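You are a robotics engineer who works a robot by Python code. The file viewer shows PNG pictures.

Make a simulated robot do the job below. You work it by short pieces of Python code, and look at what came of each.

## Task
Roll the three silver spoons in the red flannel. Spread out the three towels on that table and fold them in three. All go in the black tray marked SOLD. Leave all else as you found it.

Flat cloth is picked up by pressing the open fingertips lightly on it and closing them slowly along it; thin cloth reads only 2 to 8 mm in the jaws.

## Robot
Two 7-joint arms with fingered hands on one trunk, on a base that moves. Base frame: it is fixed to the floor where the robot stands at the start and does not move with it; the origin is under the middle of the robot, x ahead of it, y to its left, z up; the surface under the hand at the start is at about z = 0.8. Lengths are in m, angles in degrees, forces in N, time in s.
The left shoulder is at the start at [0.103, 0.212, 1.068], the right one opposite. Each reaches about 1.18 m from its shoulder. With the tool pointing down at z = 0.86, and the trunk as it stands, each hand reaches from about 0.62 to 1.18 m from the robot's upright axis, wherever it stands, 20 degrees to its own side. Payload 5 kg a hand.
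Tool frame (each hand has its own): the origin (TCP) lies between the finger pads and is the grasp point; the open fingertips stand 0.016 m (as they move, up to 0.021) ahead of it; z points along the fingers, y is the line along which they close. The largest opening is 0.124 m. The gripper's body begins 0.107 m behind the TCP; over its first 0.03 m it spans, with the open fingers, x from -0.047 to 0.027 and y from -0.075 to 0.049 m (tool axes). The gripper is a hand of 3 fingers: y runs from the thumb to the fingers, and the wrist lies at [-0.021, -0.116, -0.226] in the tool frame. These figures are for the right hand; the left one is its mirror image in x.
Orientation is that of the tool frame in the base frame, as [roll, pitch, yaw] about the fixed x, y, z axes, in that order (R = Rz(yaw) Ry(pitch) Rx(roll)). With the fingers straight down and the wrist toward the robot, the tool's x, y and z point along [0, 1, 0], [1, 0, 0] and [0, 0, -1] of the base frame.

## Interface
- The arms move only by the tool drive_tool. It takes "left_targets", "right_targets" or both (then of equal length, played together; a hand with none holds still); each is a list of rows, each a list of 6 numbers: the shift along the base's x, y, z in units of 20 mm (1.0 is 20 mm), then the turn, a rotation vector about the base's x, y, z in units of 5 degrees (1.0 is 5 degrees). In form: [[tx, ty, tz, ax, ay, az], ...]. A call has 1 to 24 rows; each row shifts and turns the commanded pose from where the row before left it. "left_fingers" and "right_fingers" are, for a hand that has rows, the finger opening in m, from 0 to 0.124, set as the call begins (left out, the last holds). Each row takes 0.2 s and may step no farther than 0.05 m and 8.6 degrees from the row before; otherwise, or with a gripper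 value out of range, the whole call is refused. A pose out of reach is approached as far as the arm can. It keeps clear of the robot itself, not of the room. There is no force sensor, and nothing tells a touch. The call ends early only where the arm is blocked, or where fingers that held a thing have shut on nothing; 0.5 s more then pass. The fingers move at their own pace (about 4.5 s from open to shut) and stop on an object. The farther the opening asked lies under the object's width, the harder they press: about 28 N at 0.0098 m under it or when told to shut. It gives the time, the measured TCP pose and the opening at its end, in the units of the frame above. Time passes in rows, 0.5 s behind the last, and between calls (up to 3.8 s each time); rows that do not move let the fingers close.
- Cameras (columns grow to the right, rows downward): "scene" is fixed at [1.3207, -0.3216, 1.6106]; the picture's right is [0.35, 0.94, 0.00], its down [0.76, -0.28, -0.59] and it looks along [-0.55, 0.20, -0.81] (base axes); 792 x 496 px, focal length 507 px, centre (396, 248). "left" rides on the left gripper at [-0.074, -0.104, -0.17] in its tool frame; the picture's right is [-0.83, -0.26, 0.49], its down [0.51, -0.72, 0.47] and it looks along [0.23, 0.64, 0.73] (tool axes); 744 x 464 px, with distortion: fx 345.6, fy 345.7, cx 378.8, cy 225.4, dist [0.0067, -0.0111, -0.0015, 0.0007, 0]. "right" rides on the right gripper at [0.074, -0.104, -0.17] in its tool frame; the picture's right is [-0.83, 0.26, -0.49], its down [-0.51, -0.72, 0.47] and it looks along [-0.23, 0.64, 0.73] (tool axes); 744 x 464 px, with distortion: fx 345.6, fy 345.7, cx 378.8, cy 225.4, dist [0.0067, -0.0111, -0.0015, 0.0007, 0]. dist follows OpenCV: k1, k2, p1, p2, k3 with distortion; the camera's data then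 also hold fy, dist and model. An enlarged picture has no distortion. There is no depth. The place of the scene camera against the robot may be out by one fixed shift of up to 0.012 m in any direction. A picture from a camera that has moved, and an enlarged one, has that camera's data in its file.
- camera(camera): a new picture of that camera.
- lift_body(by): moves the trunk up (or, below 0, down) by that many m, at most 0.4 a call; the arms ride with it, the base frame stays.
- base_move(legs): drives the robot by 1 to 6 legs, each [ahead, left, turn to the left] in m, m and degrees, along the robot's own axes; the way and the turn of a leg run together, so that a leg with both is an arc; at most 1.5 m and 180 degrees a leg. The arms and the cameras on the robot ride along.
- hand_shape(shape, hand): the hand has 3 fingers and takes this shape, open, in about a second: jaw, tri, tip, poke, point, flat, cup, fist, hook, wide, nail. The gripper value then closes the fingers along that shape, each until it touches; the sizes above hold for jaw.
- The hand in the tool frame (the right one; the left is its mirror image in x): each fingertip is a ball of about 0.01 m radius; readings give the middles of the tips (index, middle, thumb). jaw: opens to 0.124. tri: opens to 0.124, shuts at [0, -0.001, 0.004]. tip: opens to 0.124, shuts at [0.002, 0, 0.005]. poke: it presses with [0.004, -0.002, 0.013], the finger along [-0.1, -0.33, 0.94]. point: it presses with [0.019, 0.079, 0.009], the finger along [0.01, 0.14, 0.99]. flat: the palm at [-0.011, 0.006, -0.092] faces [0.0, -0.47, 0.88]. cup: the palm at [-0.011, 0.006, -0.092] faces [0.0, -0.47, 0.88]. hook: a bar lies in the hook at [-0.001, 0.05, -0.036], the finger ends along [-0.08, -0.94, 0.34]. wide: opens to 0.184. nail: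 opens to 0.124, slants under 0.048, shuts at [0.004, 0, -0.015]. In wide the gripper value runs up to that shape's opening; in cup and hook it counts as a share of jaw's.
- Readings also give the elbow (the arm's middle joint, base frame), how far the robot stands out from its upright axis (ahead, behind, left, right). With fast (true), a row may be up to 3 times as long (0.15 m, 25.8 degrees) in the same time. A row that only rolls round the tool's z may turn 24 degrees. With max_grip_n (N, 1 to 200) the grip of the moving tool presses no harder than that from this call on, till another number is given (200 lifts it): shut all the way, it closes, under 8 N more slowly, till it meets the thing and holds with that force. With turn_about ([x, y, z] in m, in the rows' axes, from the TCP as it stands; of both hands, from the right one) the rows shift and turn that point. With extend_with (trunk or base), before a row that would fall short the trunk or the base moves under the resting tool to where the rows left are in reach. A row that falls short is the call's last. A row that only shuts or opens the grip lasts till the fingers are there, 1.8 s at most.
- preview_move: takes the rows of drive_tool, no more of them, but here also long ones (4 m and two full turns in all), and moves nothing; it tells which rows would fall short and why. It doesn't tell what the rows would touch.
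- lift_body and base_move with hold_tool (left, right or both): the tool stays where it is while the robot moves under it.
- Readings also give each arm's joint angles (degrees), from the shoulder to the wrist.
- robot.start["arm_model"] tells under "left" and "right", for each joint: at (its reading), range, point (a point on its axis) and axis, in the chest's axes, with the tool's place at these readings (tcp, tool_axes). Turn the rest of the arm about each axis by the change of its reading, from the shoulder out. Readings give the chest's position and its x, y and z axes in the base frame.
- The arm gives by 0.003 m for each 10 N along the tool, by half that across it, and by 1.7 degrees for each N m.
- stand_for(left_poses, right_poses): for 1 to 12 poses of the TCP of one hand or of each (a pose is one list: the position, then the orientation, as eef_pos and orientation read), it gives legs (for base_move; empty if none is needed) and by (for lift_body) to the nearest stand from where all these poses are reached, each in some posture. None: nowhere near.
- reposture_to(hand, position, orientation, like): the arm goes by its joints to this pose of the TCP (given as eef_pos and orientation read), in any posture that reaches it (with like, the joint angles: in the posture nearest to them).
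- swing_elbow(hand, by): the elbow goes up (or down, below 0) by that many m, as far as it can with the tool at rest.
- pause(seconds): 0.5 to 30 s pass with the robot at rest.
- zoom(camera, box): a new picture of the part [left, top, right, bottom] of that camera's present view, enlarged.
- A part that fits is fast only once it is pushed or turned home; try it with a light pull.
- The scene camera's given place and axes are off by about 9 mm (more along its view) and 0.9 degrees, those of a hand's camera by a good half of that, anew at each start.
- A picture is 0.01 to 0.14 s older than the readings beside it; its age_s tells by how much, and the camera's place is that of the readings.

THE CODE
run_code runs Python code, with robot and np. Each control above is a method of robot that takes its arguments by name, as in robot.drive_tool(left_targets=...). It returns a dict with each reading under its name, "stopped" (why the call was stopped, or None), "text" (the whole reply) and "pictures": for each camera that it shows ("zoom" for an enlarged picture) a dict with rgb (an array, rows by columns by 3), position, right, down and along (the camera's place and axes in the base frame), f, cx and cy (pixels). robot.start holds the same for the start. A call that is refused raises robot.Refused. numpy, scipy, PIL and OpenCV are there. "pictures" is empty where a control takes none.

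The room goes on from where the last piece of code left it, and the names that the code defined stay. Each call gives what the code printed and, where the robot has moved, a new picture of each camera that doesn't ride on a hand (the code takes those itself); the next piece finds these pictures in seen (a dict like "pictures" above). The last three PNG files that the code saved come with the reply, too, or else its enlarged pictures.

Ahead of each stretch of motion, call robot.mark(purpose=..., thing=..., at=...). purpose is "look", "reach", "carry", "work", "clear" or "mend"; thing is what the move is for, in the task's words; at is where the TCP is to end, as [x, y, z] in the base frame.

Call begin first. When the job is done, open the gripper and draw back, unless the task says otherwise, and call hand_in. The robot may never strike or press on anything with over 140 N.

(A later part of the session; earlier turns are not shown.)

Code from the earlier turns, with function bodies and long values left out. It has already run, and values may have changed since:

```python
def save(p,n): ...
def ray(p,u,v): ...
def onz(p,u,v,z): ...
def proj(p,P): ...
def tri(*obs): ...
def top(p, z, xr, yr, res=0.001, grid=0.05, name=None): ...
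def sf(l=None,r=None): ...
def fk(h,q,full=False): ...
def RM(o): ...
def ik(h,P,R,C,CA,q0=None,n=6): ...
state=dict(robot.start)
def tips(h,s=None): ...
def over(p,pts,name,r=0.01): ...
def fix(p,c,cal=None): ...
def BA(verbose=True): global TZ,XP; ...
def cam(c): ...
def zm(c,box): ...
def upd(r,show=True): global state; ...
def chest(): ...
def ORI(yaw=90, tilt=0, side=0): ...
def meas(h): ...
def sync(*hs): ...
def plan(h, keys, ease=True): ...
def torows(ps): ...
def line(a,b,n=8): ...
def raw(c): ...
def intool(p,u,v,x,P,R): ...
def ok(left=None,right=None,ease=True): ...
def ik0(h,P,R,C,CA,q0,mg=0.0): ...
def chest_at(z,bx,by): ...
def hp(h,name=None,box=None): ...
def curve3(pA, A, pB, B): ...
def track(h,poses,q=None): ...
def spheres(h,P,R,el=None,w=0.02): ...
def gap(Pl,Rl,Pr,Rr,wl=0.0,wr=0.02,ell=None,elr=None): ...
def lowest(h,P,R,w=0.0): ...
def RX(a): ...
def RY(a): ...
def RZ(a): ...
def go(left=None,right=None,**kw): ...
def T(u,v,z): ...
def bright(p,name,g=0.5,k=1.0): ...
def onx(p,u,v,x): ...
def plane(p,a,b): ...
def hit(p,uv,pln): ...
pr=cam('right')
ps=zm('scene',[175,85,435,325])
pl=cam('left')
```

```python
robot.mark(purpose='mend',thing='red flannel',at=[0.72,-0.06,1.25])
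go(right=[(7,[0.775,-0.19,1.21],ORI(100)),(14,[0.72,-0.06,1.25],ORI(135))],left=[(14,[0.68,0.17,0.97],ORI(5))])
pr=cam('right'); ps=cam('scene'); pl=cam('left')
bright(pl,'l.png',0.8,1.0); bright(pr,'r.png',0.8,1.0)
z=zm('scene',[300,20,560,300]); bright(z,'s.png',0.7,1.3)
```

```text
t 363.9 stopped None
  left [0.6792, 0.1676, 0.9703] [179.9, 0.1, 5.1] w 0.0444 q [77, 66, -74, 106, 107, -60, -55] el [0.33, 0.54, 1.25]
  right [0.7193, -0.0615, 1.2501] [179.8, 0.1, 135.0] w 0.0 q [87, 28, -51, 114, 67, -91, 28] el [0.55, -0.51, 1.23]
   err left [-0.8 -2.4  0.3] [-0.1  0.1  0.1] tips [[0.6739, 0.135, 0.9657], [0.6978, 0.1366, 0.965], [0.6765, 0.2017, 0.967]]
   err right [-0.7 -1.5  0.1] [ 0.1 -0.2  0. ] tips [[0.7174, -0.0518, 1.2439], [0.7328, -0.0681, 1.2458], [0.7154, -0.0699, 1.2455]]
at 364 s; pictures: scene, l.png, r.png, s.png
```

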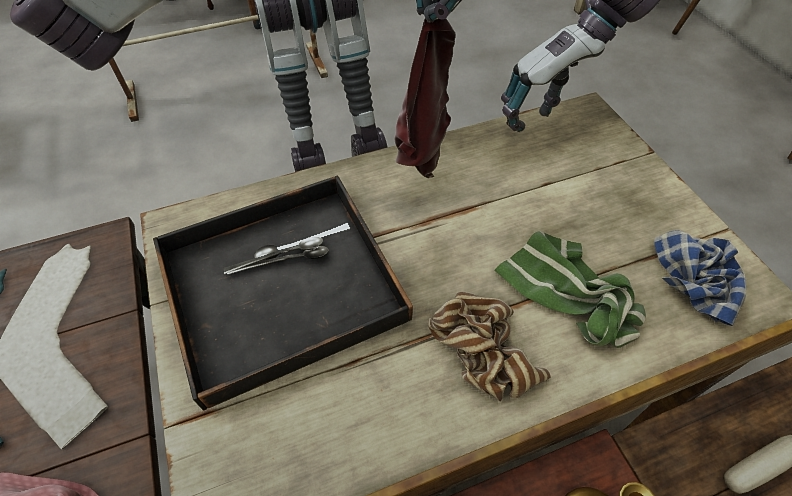

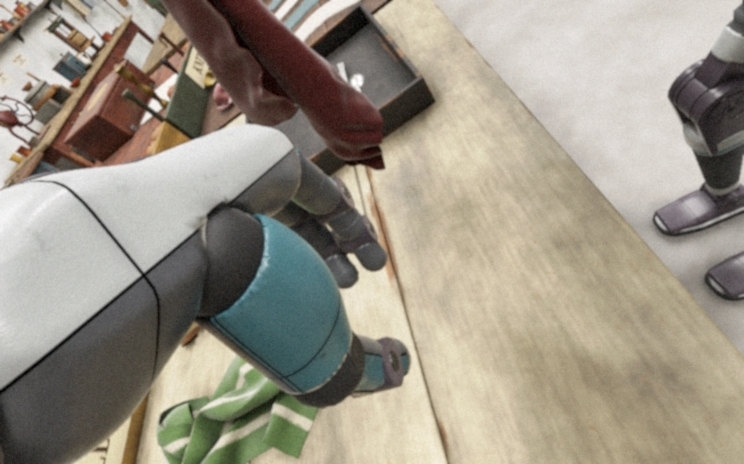

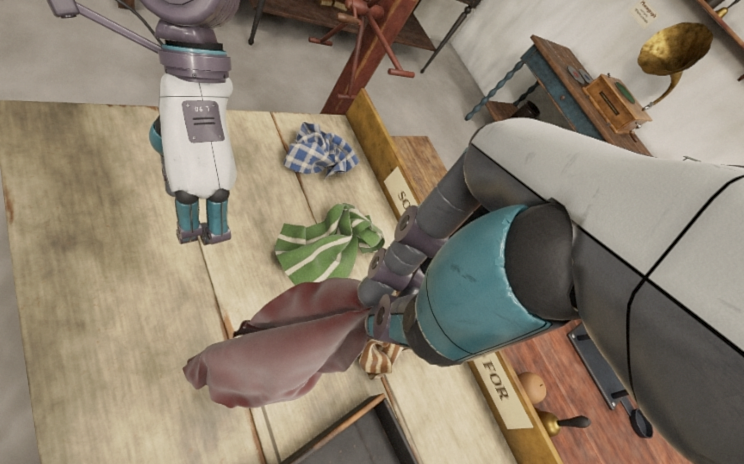

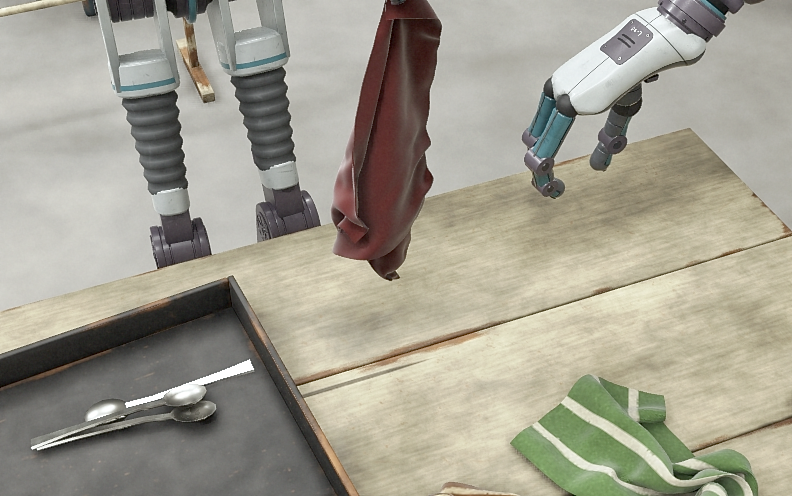

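```python
zs=zm('scene',[360,90,500,190]); bright(zs,'s.png',0.6,1.5)
zl=zm('left',[180,20,420,190]); bright(zl,'l.png',0.6,1.3)
zr=zm('right',[160,260,400,420]); bright(zr,'r.png',0.7,1.2)
```

```text
at 369 s; pictures: s.png, l.png, r.png
```

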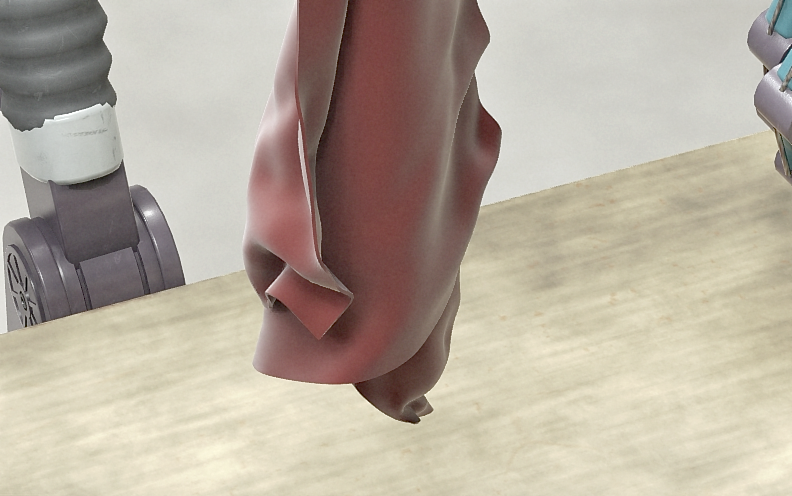

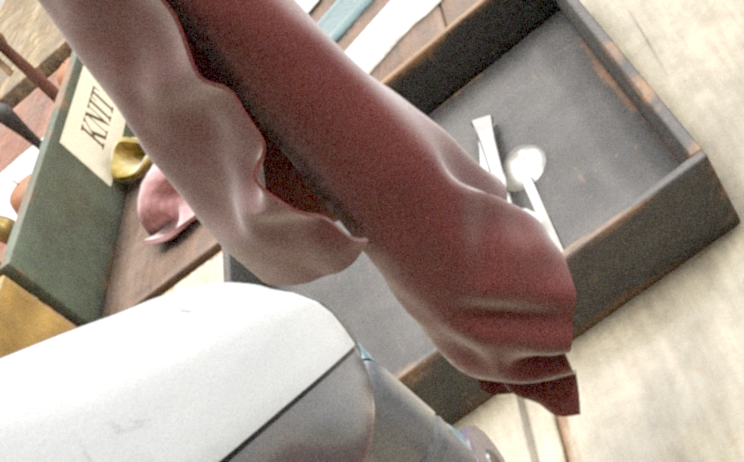

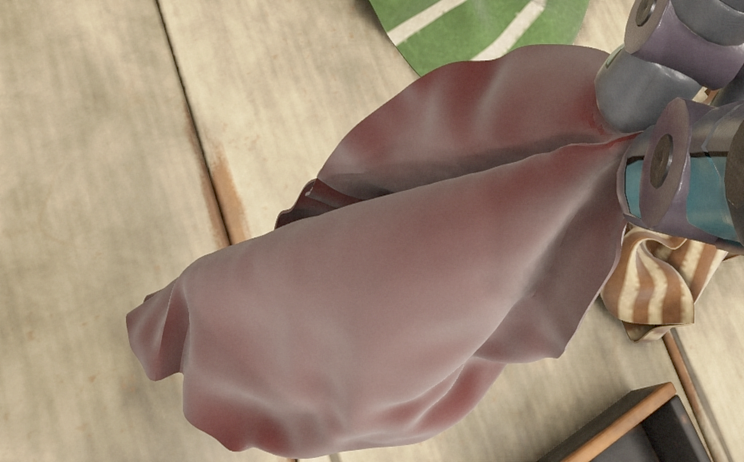

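```python
print('left lobe corner',tri((zl,366,240),(zr,308,192)))
print('lowest',tri((zl,578,413),(zs,418,421)),tri((zl,578,413),(zr,127,318)),tri((zl,578,413),(zs,432,410)))
print('lobe bottom',tri((zl,295,284),(zs,330,384)))
print('wavy',tri((zl,265,148),(zs,500,135)),tri((zl,200,75),(zs,489,38)))
for x in (0.70,0.72,0.74,0.76): print(onx(zs,320,338,x),onx(zs,253,372,x))
```

```text
left lobe corner (array([ 0.7058, -0.0141,  1.0095]), [0.008, 0.008])
lowest (array([ 0.687 , -0.0263,  0.8894]), [0.0025, 0.0025]) (array([ 0.6702, -0.0191,  0.8979]), [0.0121, 0.0121]) (array([ 0.686 , -0.0209,  0.8933]), [0.0032, 0.0032])
lobe bottom (array([ 0.7516, -0.0828,  0.9813]), [0.0068, 0.0068])
wavy (array([ 0.7061, -0.0145,  1.0435]), [0.0049, 0.0049]) (array([ 0.6997, -0.0137,  1.0722]), [0.0014, 0.0014])
[ 0.7   -0.072  0.958] [ 0.7   -0.097  0.95 ]
[ 0.72  -0.08   0.979] [ 0.72  -0.105  0.971]
[ 0.74  -0.088  1.   ] [ 0.74  -0.112  0.993]
[ 0.76  -0.096  1.021] [ 0.76  -0.119  1.014]
at 369 s; pictures: none, as the robot has not moved
```

```python
poses=[(np.array([0.70,0.03,1.22]),ORI(150)),(np.array([0.69,0.15,1.17]),ORI(160)),(np.array([0.68,0.10,1.06]),ORI(165)),(np.array([0.67,0.0,0.93]),ORI(175)),(np.array([0.66,-0.10,0.85]),ORI(180))]
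r=track('right',poses); print(r)
print(ok(right=[(5,*poses[0]),(10,*poses[1]),(14,*poses[2]),(19,*poses[3]),(24,*poses[4])]))
print([(j['range']) for j in robot.start['arm_model']['right']['joints']] if 'joints' in robot.start['arm_model']['right'] else robot.start['arm_model']['right'].keys())
```

```text
right [0.7  0.03 1.22] 0.0 [ 86  20 -55 109  68 -87  18] [ 0.57 -0.45  1.22]
right [0.69 0.15 1.17] 0.0 [ 87  10 -63 100  67 -79  11] [ 0.58 -0.36  1.21]
right [0.68 0.1  1.06] 0.0 [ 78  17 -66 104  66 -73   3] [ 0.55 -0.42  1.15]
right [0.67 0.   0.93] 0.0 [ 68  28 -68 105  72 -65 -19] [ 0.48 -0.51  1.1 ]
right [ 0.66 -0.1   0.85] 0.0 [ 62  38 -68 104  78 -60 -37] [ 0.43 -0.58  1.09]
[ 62.12618322  37.76513023 -67.93011049 103.65682878  78.04627072
 -60.19893394 -36.65978712]
True
dict_keys(['at', 'range', 'point', 'axis', 'slides', 'tcp', 'tool_axes'])
at 369 s; pictures: scene
```

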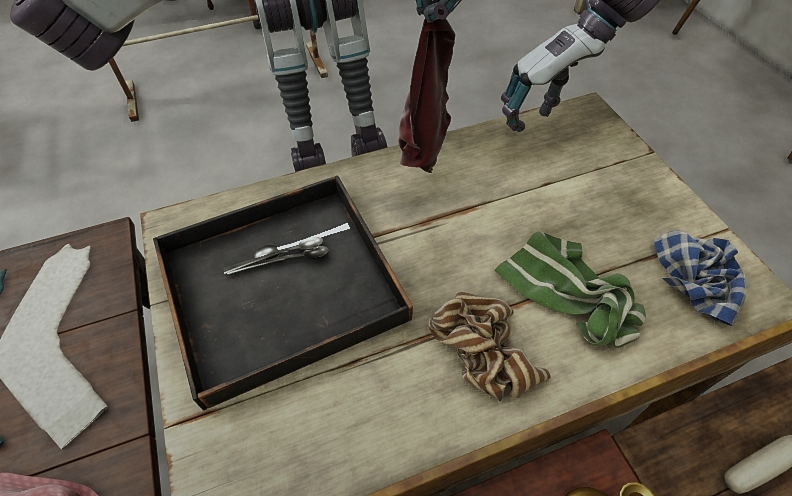

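```python
robot.mark(purpose='mend',thing='red flannel',at=[0.68,-0.10,0.845])
go(right=[(5,[0.70,0.06,1.235],ORI(148)),(10,[0.69,0.18,1.175],ORI(158)),(14,[0.688,0.12,1.08],ORI(163)),(19,[0.685,0.0,0.94],ORI(173)),(24,[0.68,-0.10,0.845],ORI(180))],
   left=[(7,[0.67,0.37,1.0],ORI(5)),(16,[0.67,0.37,1.0],None),(24,[0.67,0.28,0.96],None)])
ps=zm('scene',[370,110,620,270]); pl=cam('left'); pr=cam('right')
bright(pl,'l.png',0.8,1.0); bright(pr,'r.png',0.8,1.0); bright(ps,'s.png',0.7,1.3)
```

```text
t 374.6 stopped None
  left [0.6697, 0.2774, 0.9607] [179.9, 0.1, 5.1] w 0.0444 q [74, 73, -73, 101, 114, -63, -69] el [0.28, 0.56, 1.27]
  right [0.6795, -0.1015, 0.8451] [179.8, 0.0, 179.9] w 0.0 q [61, 36, -65, 100, 78, -62, -40] el [0.43, -0.57, 1.07]
   err left [-0.3 -2.6  0.7] [-0.1  0.1  0.1] tips [[0.6644, 0.2448, 0.9561], [0.6883, 0.2464, 0.9554], [0.667, 0.3115, 0.9574]]
   err right [-0.5 -1.5  0.1] [ 0.2 -0.  -0.1] tips [[0.6704, -0.0971, 0.8402], [0.695, -0.0953, 0.84], [0.6827, -0.1102, 0.8405]]
at 375 s; pictures: scene, l.png, r.png, s.png
```

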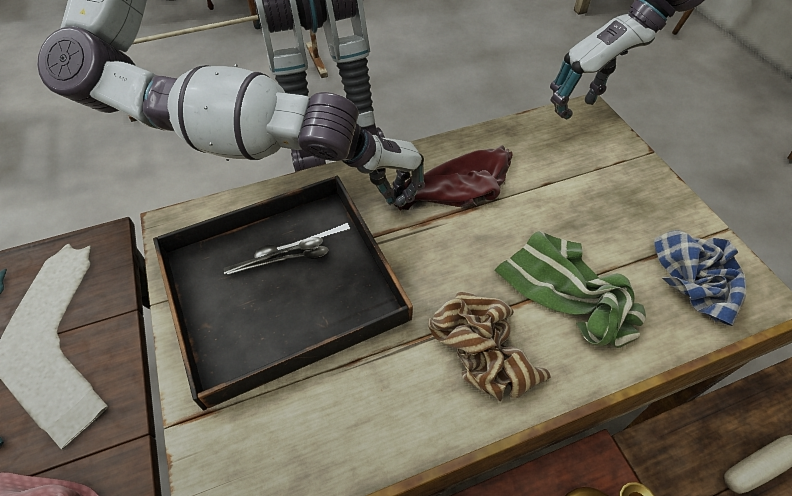

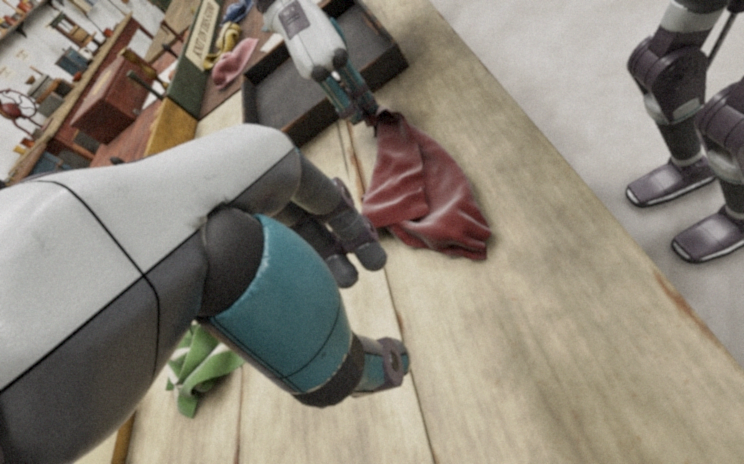

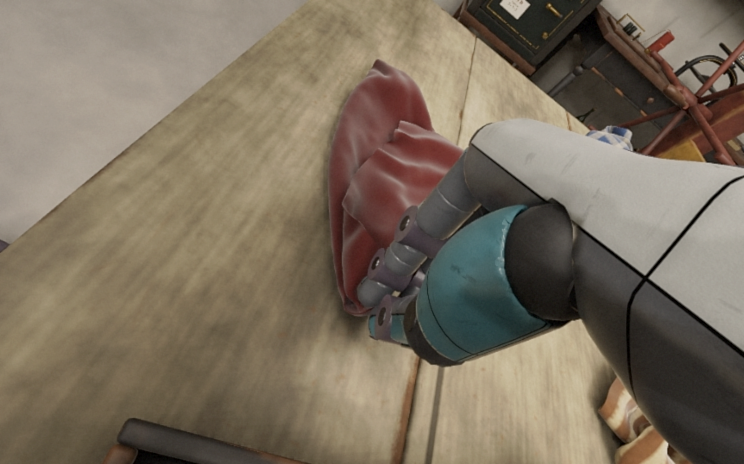

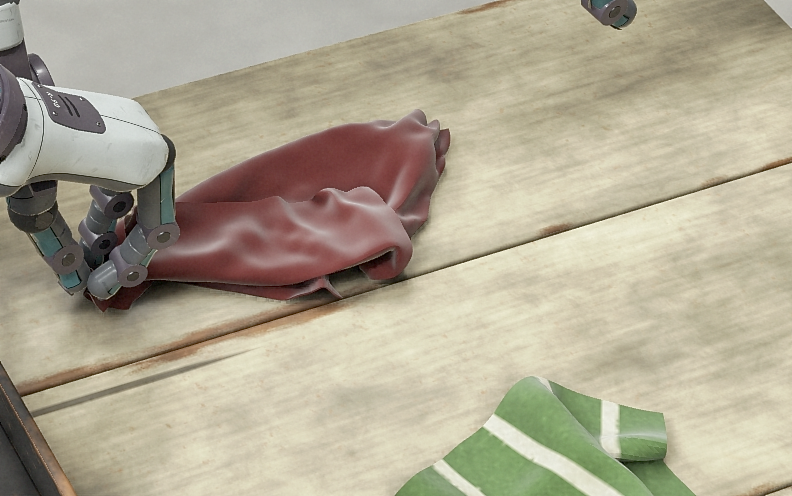

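```python
print(meas('left')[0],meas('right')[0],state['time_s'])
zs=zm('scene',[400,135,530,220]); bright(zs,'s.png',0.7,1.3)
zl=zm('left',[330,100,530,280]); bright(zl,'l.png',0.7,1.1)
zr=zm('right',[300,50,500,250]); bright(zr,'r.png',0.7,1.1)
```

```text
[0.6697 0.2774 0.9607] [ 0.6795 -0.1015  0.8451] 374.6
at 375 s; pictures: s.png, l.png, r.png
```

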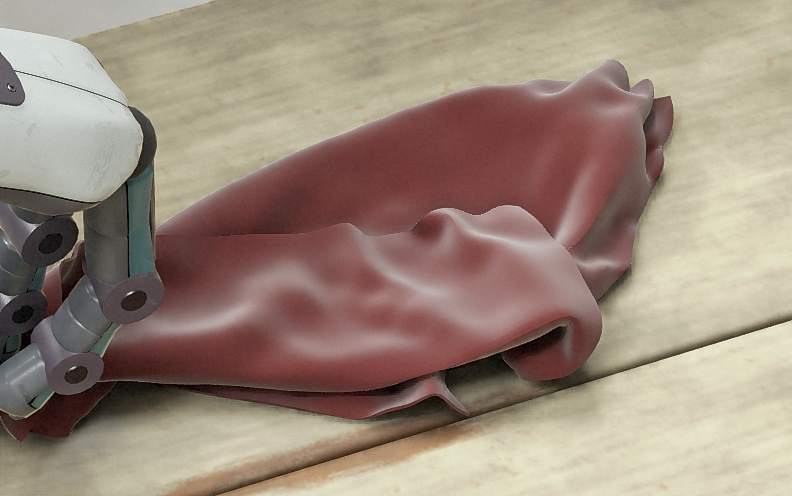

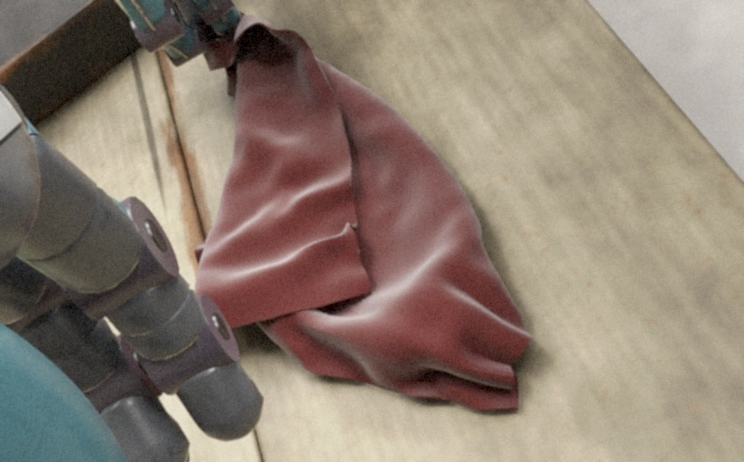

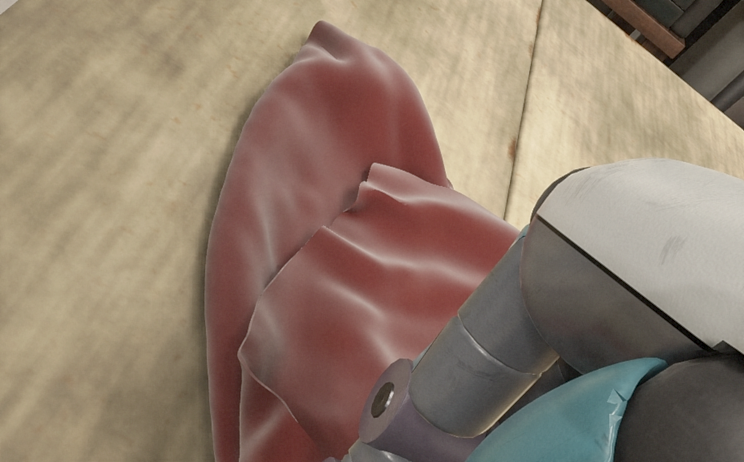

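```python
print('corner',tri((zl,371,292),(zs,512,206),(zr,373,165)),tri((zl,371,292),(zs,512,206)))
print('ridge1',tri((zl,348,226),(zs,440,209)),tri((zl,348,226),(zr,325,228)))
print('ridge2',tri((zl,352,178),(zs,347,224)))
print('side edge',tri((zl,232,327),(zs,600,330)))
print('far corner',np.round(onz(zs,468,413,0.805),3),tri((zs,468,413),(zl,197,252)))
print('end corner',tri((zl,517,408),(zs,672,98)))
print('under ridge',tri((zl,450,240),(zs,590,130)))
top(zl,0.815,(0.58,0.78),(-0.10,0.22),res=0.0004,grid=0.02,name='t1.png')
top(zs,0.815,(0.58,0.78),(-0.10,0.22),res=0.0004,grid=0.02,name='t2.png')
```

```text
corner (array([0.6485, 0.1139, 0.8115]), [0.0011, 0.0019, 0.0018]) (array([0.6473, 0.1145, 0.8117]), [0.0011, 0.0011])
ridge1 (array([0.6462, 0.0827, 0.8222]), [0.0011, 0.0011]) (array([0.646 , 0.0658, 0.8048]), [0.0026, 0.0026])
ridge2 (array([0.637 , 0.0503, 0.8171]), [0.0012, 0.0012])
side edge (array([0.7174, 0.1085, 0.8229]), [0.0041, 0.0041])
far corner [0.727 0.059 0.805] (array([0.7307, 0.0496, 0.819 ]), [0.0067, 0.0067])
end corner (array([0.6111, 0.1981, 0.8076]), [0.0008, 0.0008])
under ridge (array([0.6186, 0.1411, 0.8325]), [0.0181, 0.0181])
at 375 s; pictures: t1.png, t2.png
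```

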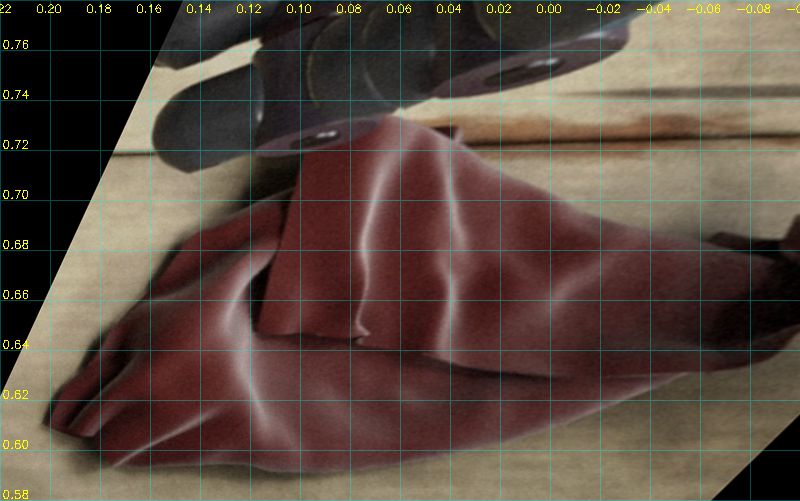

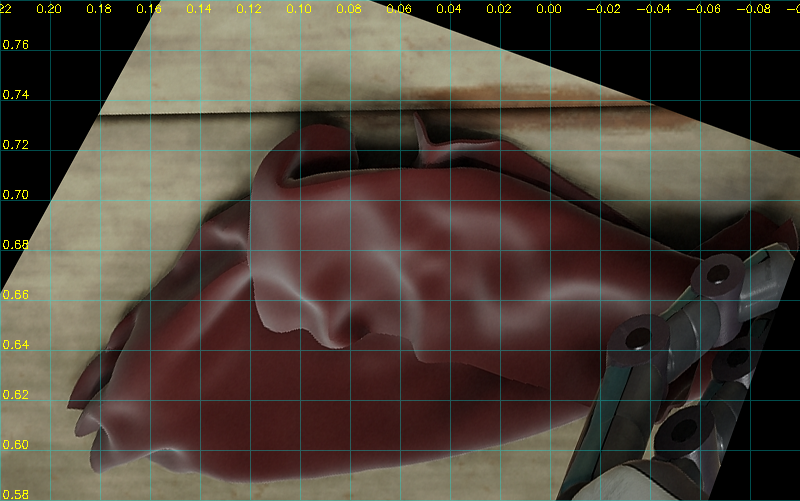

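```python
robot.mark(purpose='reach',thing='red flannel',at=[0.663,0.084,0.827])
go(left=[(8,[0.664,0.092,0.875],ORI(0)),(12,[0.663,0.086,0.8268],ORI(0))],lf=0.028,show=False)
zl=zm('left',[300,190,520,400]); bright(zl,'l0.png',0.7,1.1)
go(left=[(6,[0.663,0.085,0.8272],None),(8,None,None),(14,[0.668,0.095,0.885],None)],lf=0.0,max_grip_n=15)
zs=zm('scene',[370,100,570,240]); bright(zs,'s.png',0.7,1.3)
zl=cam('left'); bright(zl,'l.png',0.7,1.1)
```

```text
t 382.4 stopped None
  left [0.6676, 0.0927, 0.8857] [-179.9, -0.2, 0.0] w 0.0 q [73, 58, -78, 105, 100, -55, -55] el [0.37, 0.5, 1.2]
  right [0.6796, -0.1014, 0.8451] [179.8, 0.0, 179.9] w 0.0 q [61, 36, -65, 100, 78, -62, -40] el [0.43, -0.57, 1.07]
   err left [-0.4 -2.3  0.7] [ 0.1 -0.2  0. ] tips [[0.6576, 0.0908, 0.8811], [0.6836, 0.0895, 0.8805], [0.6684, 0.1018, 0.8812]]
at 382 s; pictures: scene, l0.png, s.png, l.png
```

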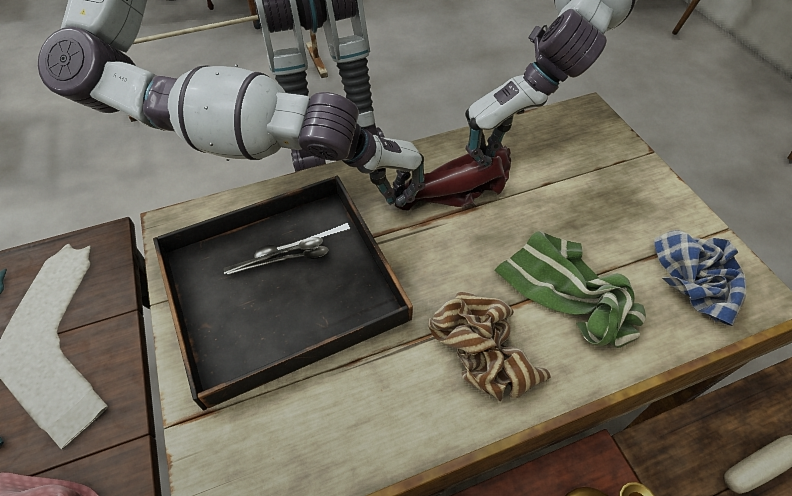

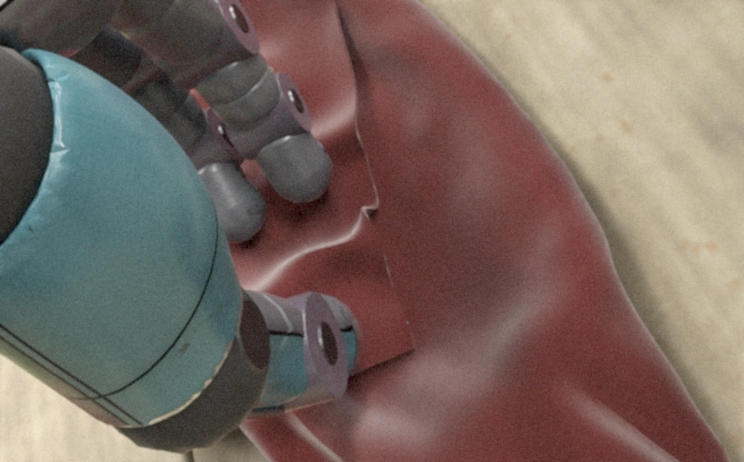

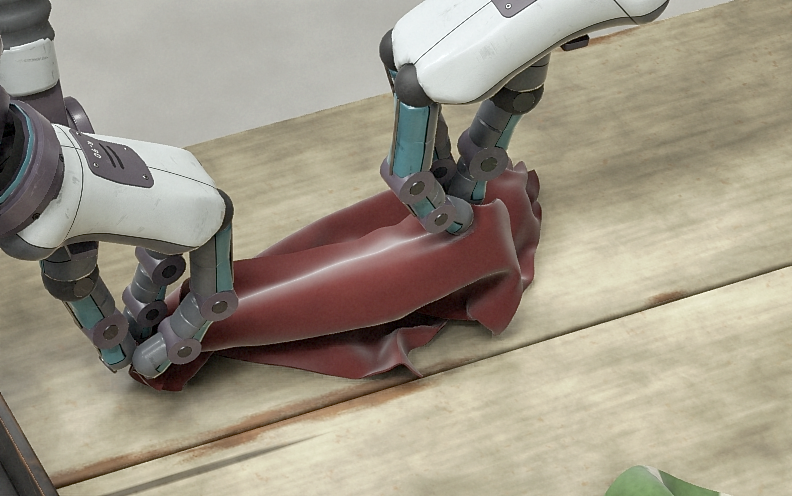

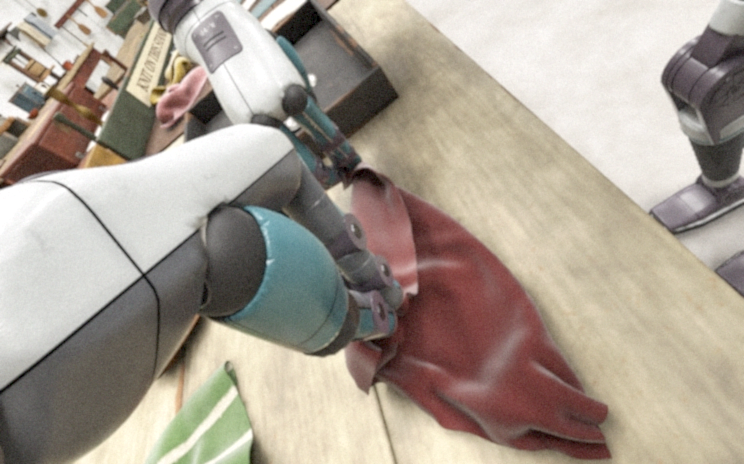

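```python
robot.mark(purpose='work',thing='red flannel',at=[0.68,0.135,1.14])
go(left=[(14,[0.66,0.138,1.14],ORI(0))],right=[(14,[0.66,-0.075,1.14],ORI(180))])
zs=zm('scene',[330,20,630,260]); bright(zs,'s.png',0.7,1.3)
zl=cam('left'); bright(zl,'l.png',0.7,1.1); zr=cam('right'); bright(zr,'r.png',0.7,1.1)
```

```text
t 385.7 stopped None
  left [0.659, 0.135, 1.1405] [-179.9, -0.2, -0.2] w 0.0 q [89, 66, -68, 112, 113, -73, -47] el [0.35, 0.54, 1.3]
  right [0.6592, -0.0761, 1.14] [179.8, 0.0, 179.9] w 0.0 q [80, 35, -57, 113, 90, -79, -19] el [0.5, -0.56, 1.19]
   err left [-1.  -3.   0.5] [ 0.1 -0.2 -0.2] tips [[0.649, 0.1331, 1.1359], [0.675, 0.1318, 1.1353], [0.6598, 0.1441, 1.136]]
   err right [-0.8 -1.1  0. ] [ 0.2 -0.  -0.1] tips [[0.6502, -0.0713, 1.1332], [0.6747, -0.0699, 1.1349], [0.6624, -0.0848, 1.1354]]
at 386 s; pictures: scene, s.png, l.png, r.png
```

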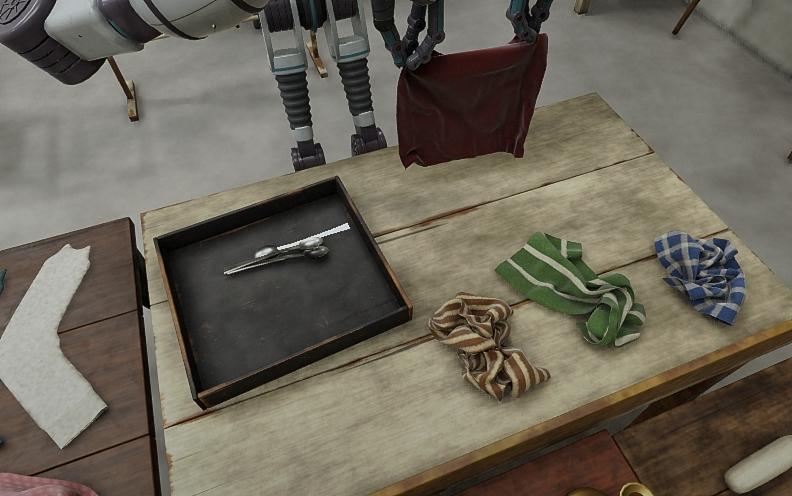

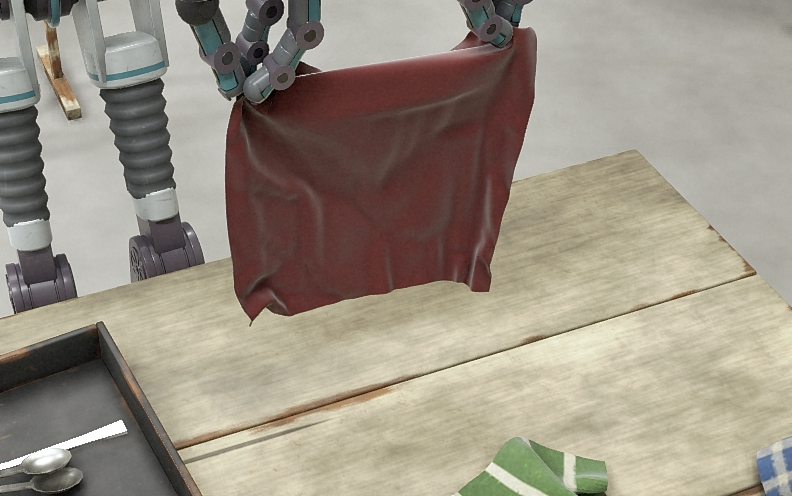

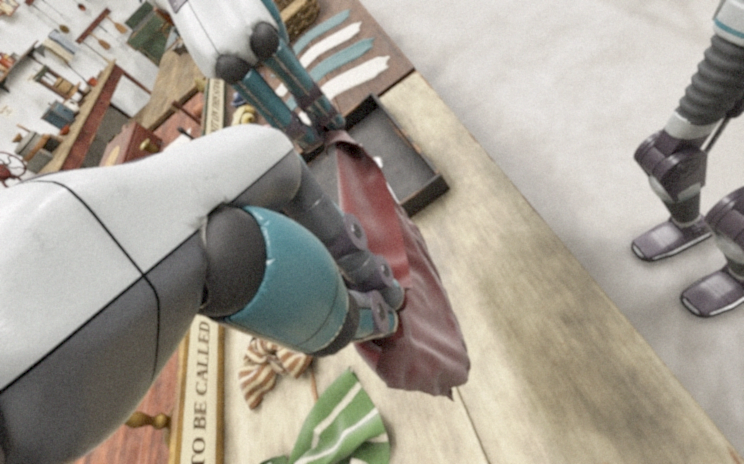

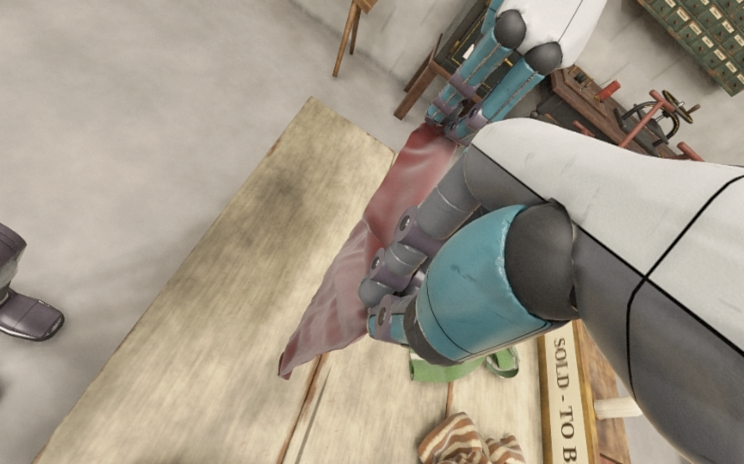

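```python
sc=cam('scene')
print('green near pts',[np.round(onz(sc,*uv,0.808),3) for uv in [(535,233),(495,268),(581,243),(550,236)]])
print('hem',onx(zs,250,325,0.665),onx(zs,488,291,0.665),onx(zs,370,293,0.665))
yl,yr=0.132,-0.085
L=[(7,[0.795,yl,1.115],None),(10,[0.785,yl,1.075],None),(21,[0.56,yl,0.85],None),(24,[0.535,yl,0.824],None)]
R=[(7,[0.795,yr,1.115],None),(10,[0.785,yr,1.075],None),(21,[0.56,yr,0.852],None),(24,[0.535,yr,0.827],None)]
print(ok(left=L,right=R))
```

```text
green near pts [array([0.832, 0.134, 0.808]), array([0.879, 0.024, 0.808]), array([0.884, 0.205, 0.808]), array([0.849, 0.158, 0.808])]
hem [ 0.665 -0.067  0.874] [0.665 0.196 0.829] [0.665 0.057 0.874]
True
at 388 s; pictures: scene
```

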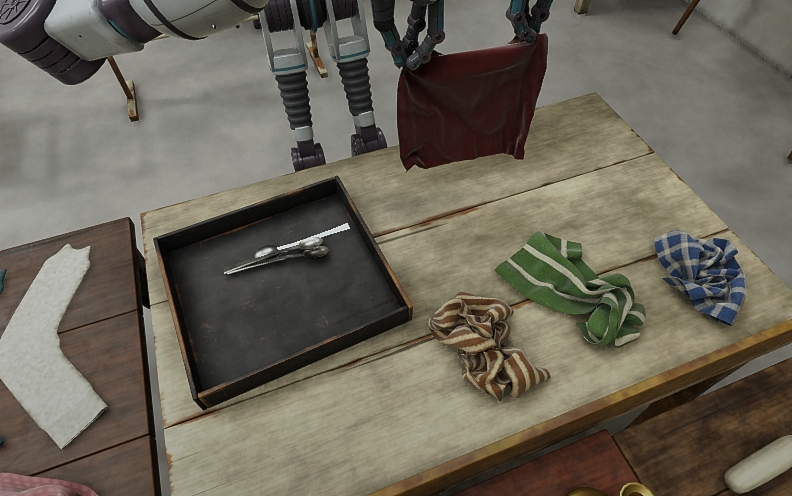

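```python
robot.mark(purpose='work',thing='red flannel',at=[0.535,0.128,0.824])
yl,yr=0.128,-0.085
L=[(7,[0.795,yl,1.115],None),(10,[0.785,yl,1.07],None),(21,[0.565,yl,0.85],None),(24,[0.538,yl,0.824],None)]
R=[(7,[0.795,yr,1.115],None),(10,[0.785,yr,1.07],None),(21,[0.565,yr,0.852],None),(24,[0.538,yr,0.827],None)]
go(left=L,right=R)
zs=zm('scene',[330,80,630,280]); bright(zs,'s.png',0.7,1.3)
top(zs,0.805,(0.48,0.90),(-0.18,0.24),res=0.0007,grid=0.05,name='t1.png')
```

```text
t 393.5 stopped None
  left [0.5375, 0.1252, 0.8239] [179.9, -0.1, -0.1] w 0.0 q [63, 69, -81, 118, 94, -44, -56] el [0.28, 0.55, 1.21]
  right [0.5376, -0.0864, 0.8273] [179.8, 0.1, 179.9] w 0.0 q [53, 42, -69, 118, 65, -59, -26] el [0.37, -0.6, 1.05]
   err left [-0.5 -2.8 -0.1] [-0.1 -0.1 -0.1] tips [[0.5275, 0.1233, 0.8193], [0.5535, 0.122, 0.8186], [0.5383, 0.1343, 0.8194]]
   err right [-0.4 -1.4  0.3] [ 0.2 -0.1 -0.1] tips [[0.5286, -0.0816, 0.8205], [0.5531, -0.0802, 0.8222], [0.5408, -0.0951, 0.8227]]
at 394 s; pictures: scene, s.png, t1.png
```

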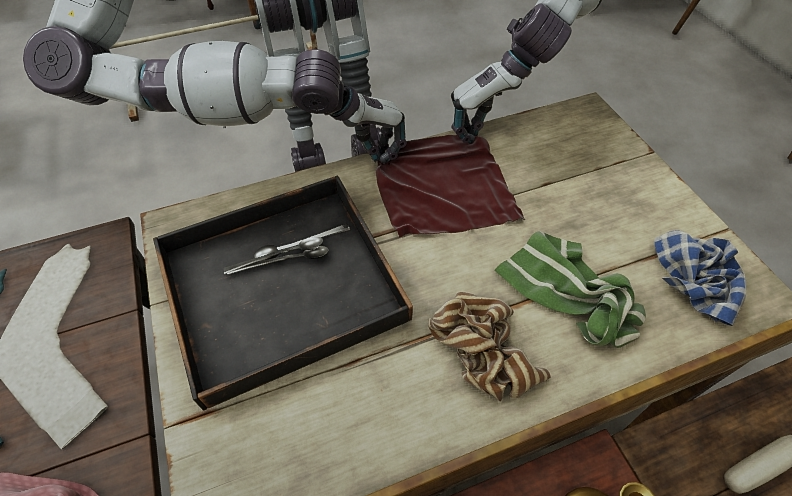

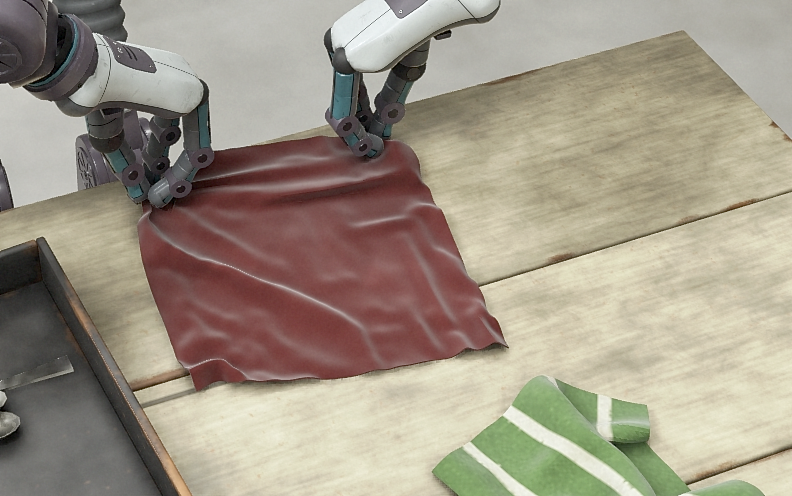

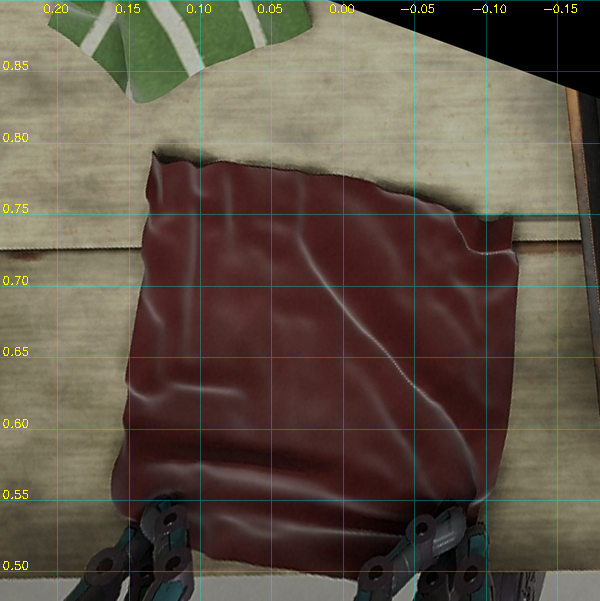

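```python
zs=zm('scene',[212,200,362,295]); bright(zs,'s.png',0.7,1.2)
top(zs,0.818,(0.64,0.80),(-0.49,-0.19),res=0.0003,grid=0.02,name='t1.png')
```

```text
at 394 s; pictures: s.png, t1.png
```

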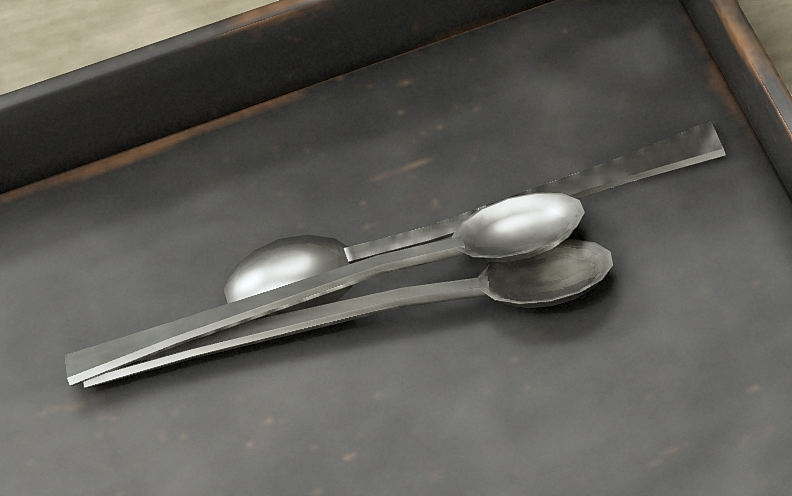

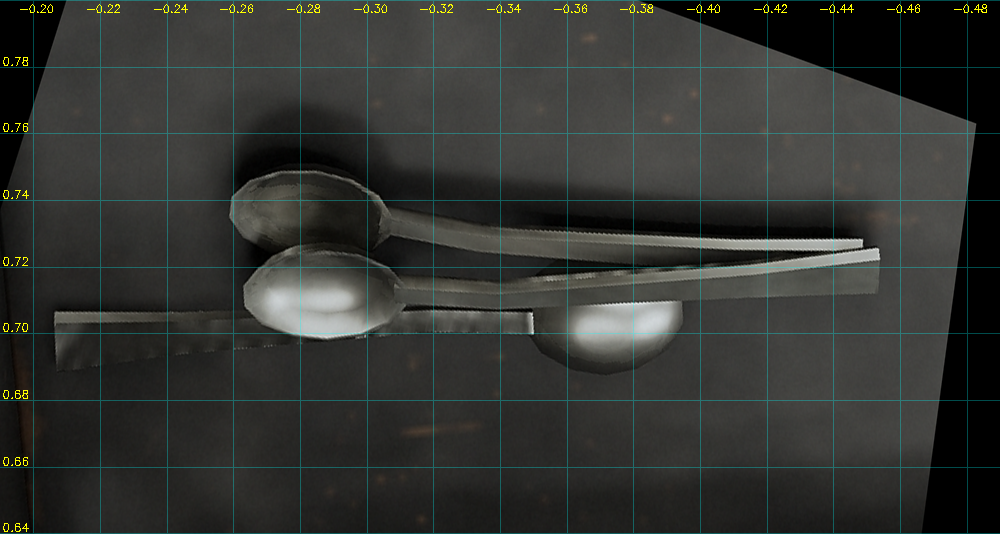

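```python
robot.mark(purpose='clear',thing='red flannel',at=[0.57,-0.11,0.92])
go(left=[(8,None,None),(12,[0.545,0.135,0.875],None),(17,[0.62,0.20,0.95],ORI(12))],right=[(8,None,None),(12,[0.545,-0.09,0.878],None),(17,[0.60,-0.15,0.93],ORI(150))],lf=0.04,rf=0.04,show=False)
r=robot.hand_shape(shape='nail',hand='right'); upd(r,False); sync('right')
robot.mark(purpose='reach',thing='silver spoon',at=[0.70,-0.25,0.84])
go(right=[(10,[0.685,-0.24,0.915],ORI(100)),(18,[0.70,-0.25,0.85],ORI(92))],rf=0.026)
print(state['right_fingertips'])
zr=zm('right',[230,180,500,420]); bright(zr,'r.png',0.7,1.1)
zs=zm('scene',[212,170,392,295]); bright(zs,'s.png',0.7,1.2)
zf=zm('scene',[330,80,630,280]); top(zf,0.805,(0.46,0.88),(-0.18,0.24),res=0.0007,grid=0.05,name='t1.png')
```

```text
t 403.2 stopped None
  left [0.6194, 0.1979, 0.9505] [-179.7, 0.0, 11.9] w 0.0389 q [72, 75, -74, 115, 104, -52, -50] el [0.26, 0.57, 1.27]
  right [0.6993, -0.2498, 0.8495] [-179.9, 0.0, 92.0] w 0.0273 q [43, 44, -51, 118, 20, -76, 55] el [0.31, -0.62, 1.04]
   err right [-0.7  0.2 -0.5] [-0.   0.1 -0. ] tips [[0.7216, -0.2452, 0.8647], [0.6955, -0.263, 0.9067], [0.6751, -0.2478, 0.8669]]
[[0.0038, 0.0224, -0.0152], [-0.0131, -0.0044, -0.0572], [0.0028, -0.0241, -0.0174]]
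at 403 s; pictures: scene, r.png, s.png, t1.png
```

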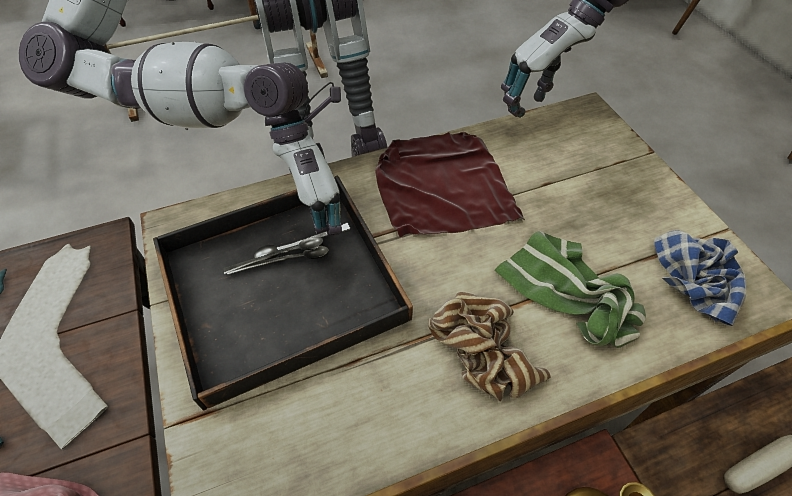

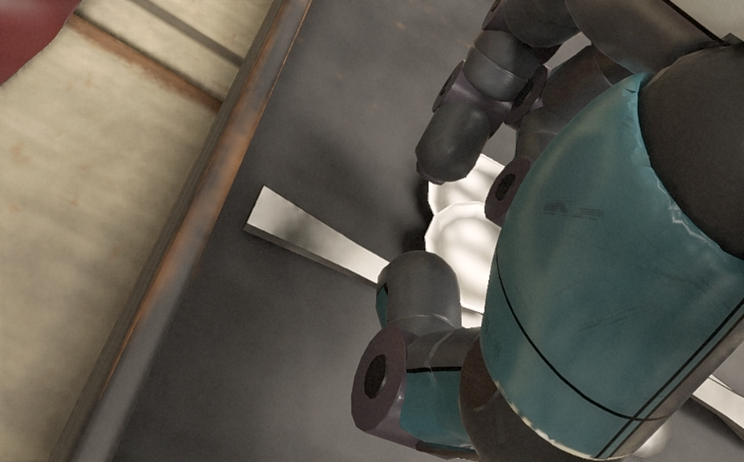

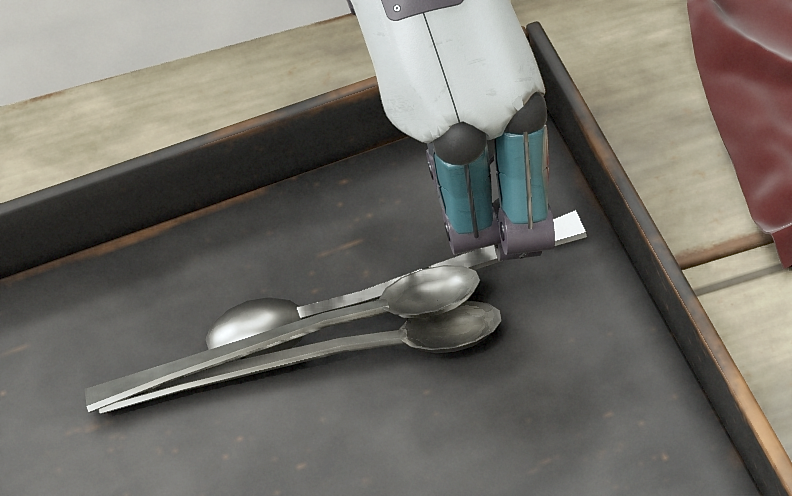

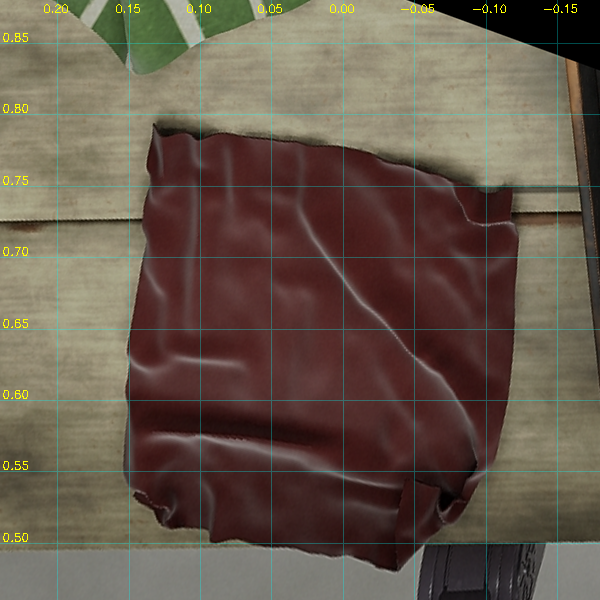

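```python
print(tri((zr,265,186),(zs,586,232)),tri((zr,246,227),(zs,577,211)))
print(np.round(onz(zr,385,272,0.816),4),np.round(onz(zr,320,240,0.816),4),np.round(onz(zr,426,240,0.828),4))
```

```text
(array([ 0.704 , -0.206 ,  0.8184]), [0.0002, 0.0002]) (array([ 0.6888, -0.2066,  0.8174]), [0.0005, 0.0005])
[ 0.7002 -0.2574  0.816 ] [ 0.6983 -0.2315  0.816 ] [ 0.7123 -0.2631  0.828 ]
at 403 s; pictures: none, as the robot has not moved
```

```python
robot.mark(purpose='work',thing='silver spoon',at=[0.66,-0.27,0.814])
go(right=[(6,[0.6995,-0.246,0.8125],ORI(91,-1.5))])
go(right=[(6,None,None)],rf=0.0,max_grip_n=6,show=False)
print(state['right_grip_width'])
go(right=[(9,[0.661,-0.262,0.814],ORI(90,-1.5))])
zr=zm('right',[230,180,600,460]); bright(zr,'r.png',0.7,1.1)
zs=zm('scene',[212,170,392,295]); bright(zs,'s.png',0.7,1.2)
top(zs,0.818,(0.62,0.80),(-0.49,-0.19),res=0.0003,grid=0.02,name='t1.png')
```

```text
t 404.9 stopped None
  left [0.6193, 0.1978, 0.9506] [-179.7, 0.0, 11.9] w 0.0389 q [72, 75, -74, 115, 104, -52, -50] el [0.26, 0.57, 1.27]
  right [0.6994, -0.246, 0.8125] [178.9, 0.2, 91.0] w 0.0273 q [41, 43, -53, 116, 15, -73, 58] el [0.31, -0.62, 1.02]
   err right [-0.1  0.   0. ] [-0.2  0.4 -0. ] tips [[0.7214, -0.2418, 0.8281], [0.6941, -0.259, 0.8697], [0.6749, -0.2436, 0.8294]]
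0.0
t 409.6 stopped None
  left [0.6195, 0.1979, 0.9503] [-179.7, 0.0, 11.9] w 0.0389 q [72, 75, -74, 115, 104, -52, -50] el [0.26, 0.57, 1.27]
  right [0.6615, -0.2625, 0.8141] [178.9, 0.3, 89.9] w 0.0 q [37, 46, -52, 121, 13, -74, 60] el [0.28, -0.64, 1.03]
   err right [ 0.5 -0.5  0.1] [-0.3  0.4 -0.1] tips [[0.6671, -0.2555, 0.8282], [0.6558, -0.2748, 0.8784], [0.6511, -0.2591, 0.8309]]
at 410 s; pictures: scene, r.png, s.png, t1.png
```

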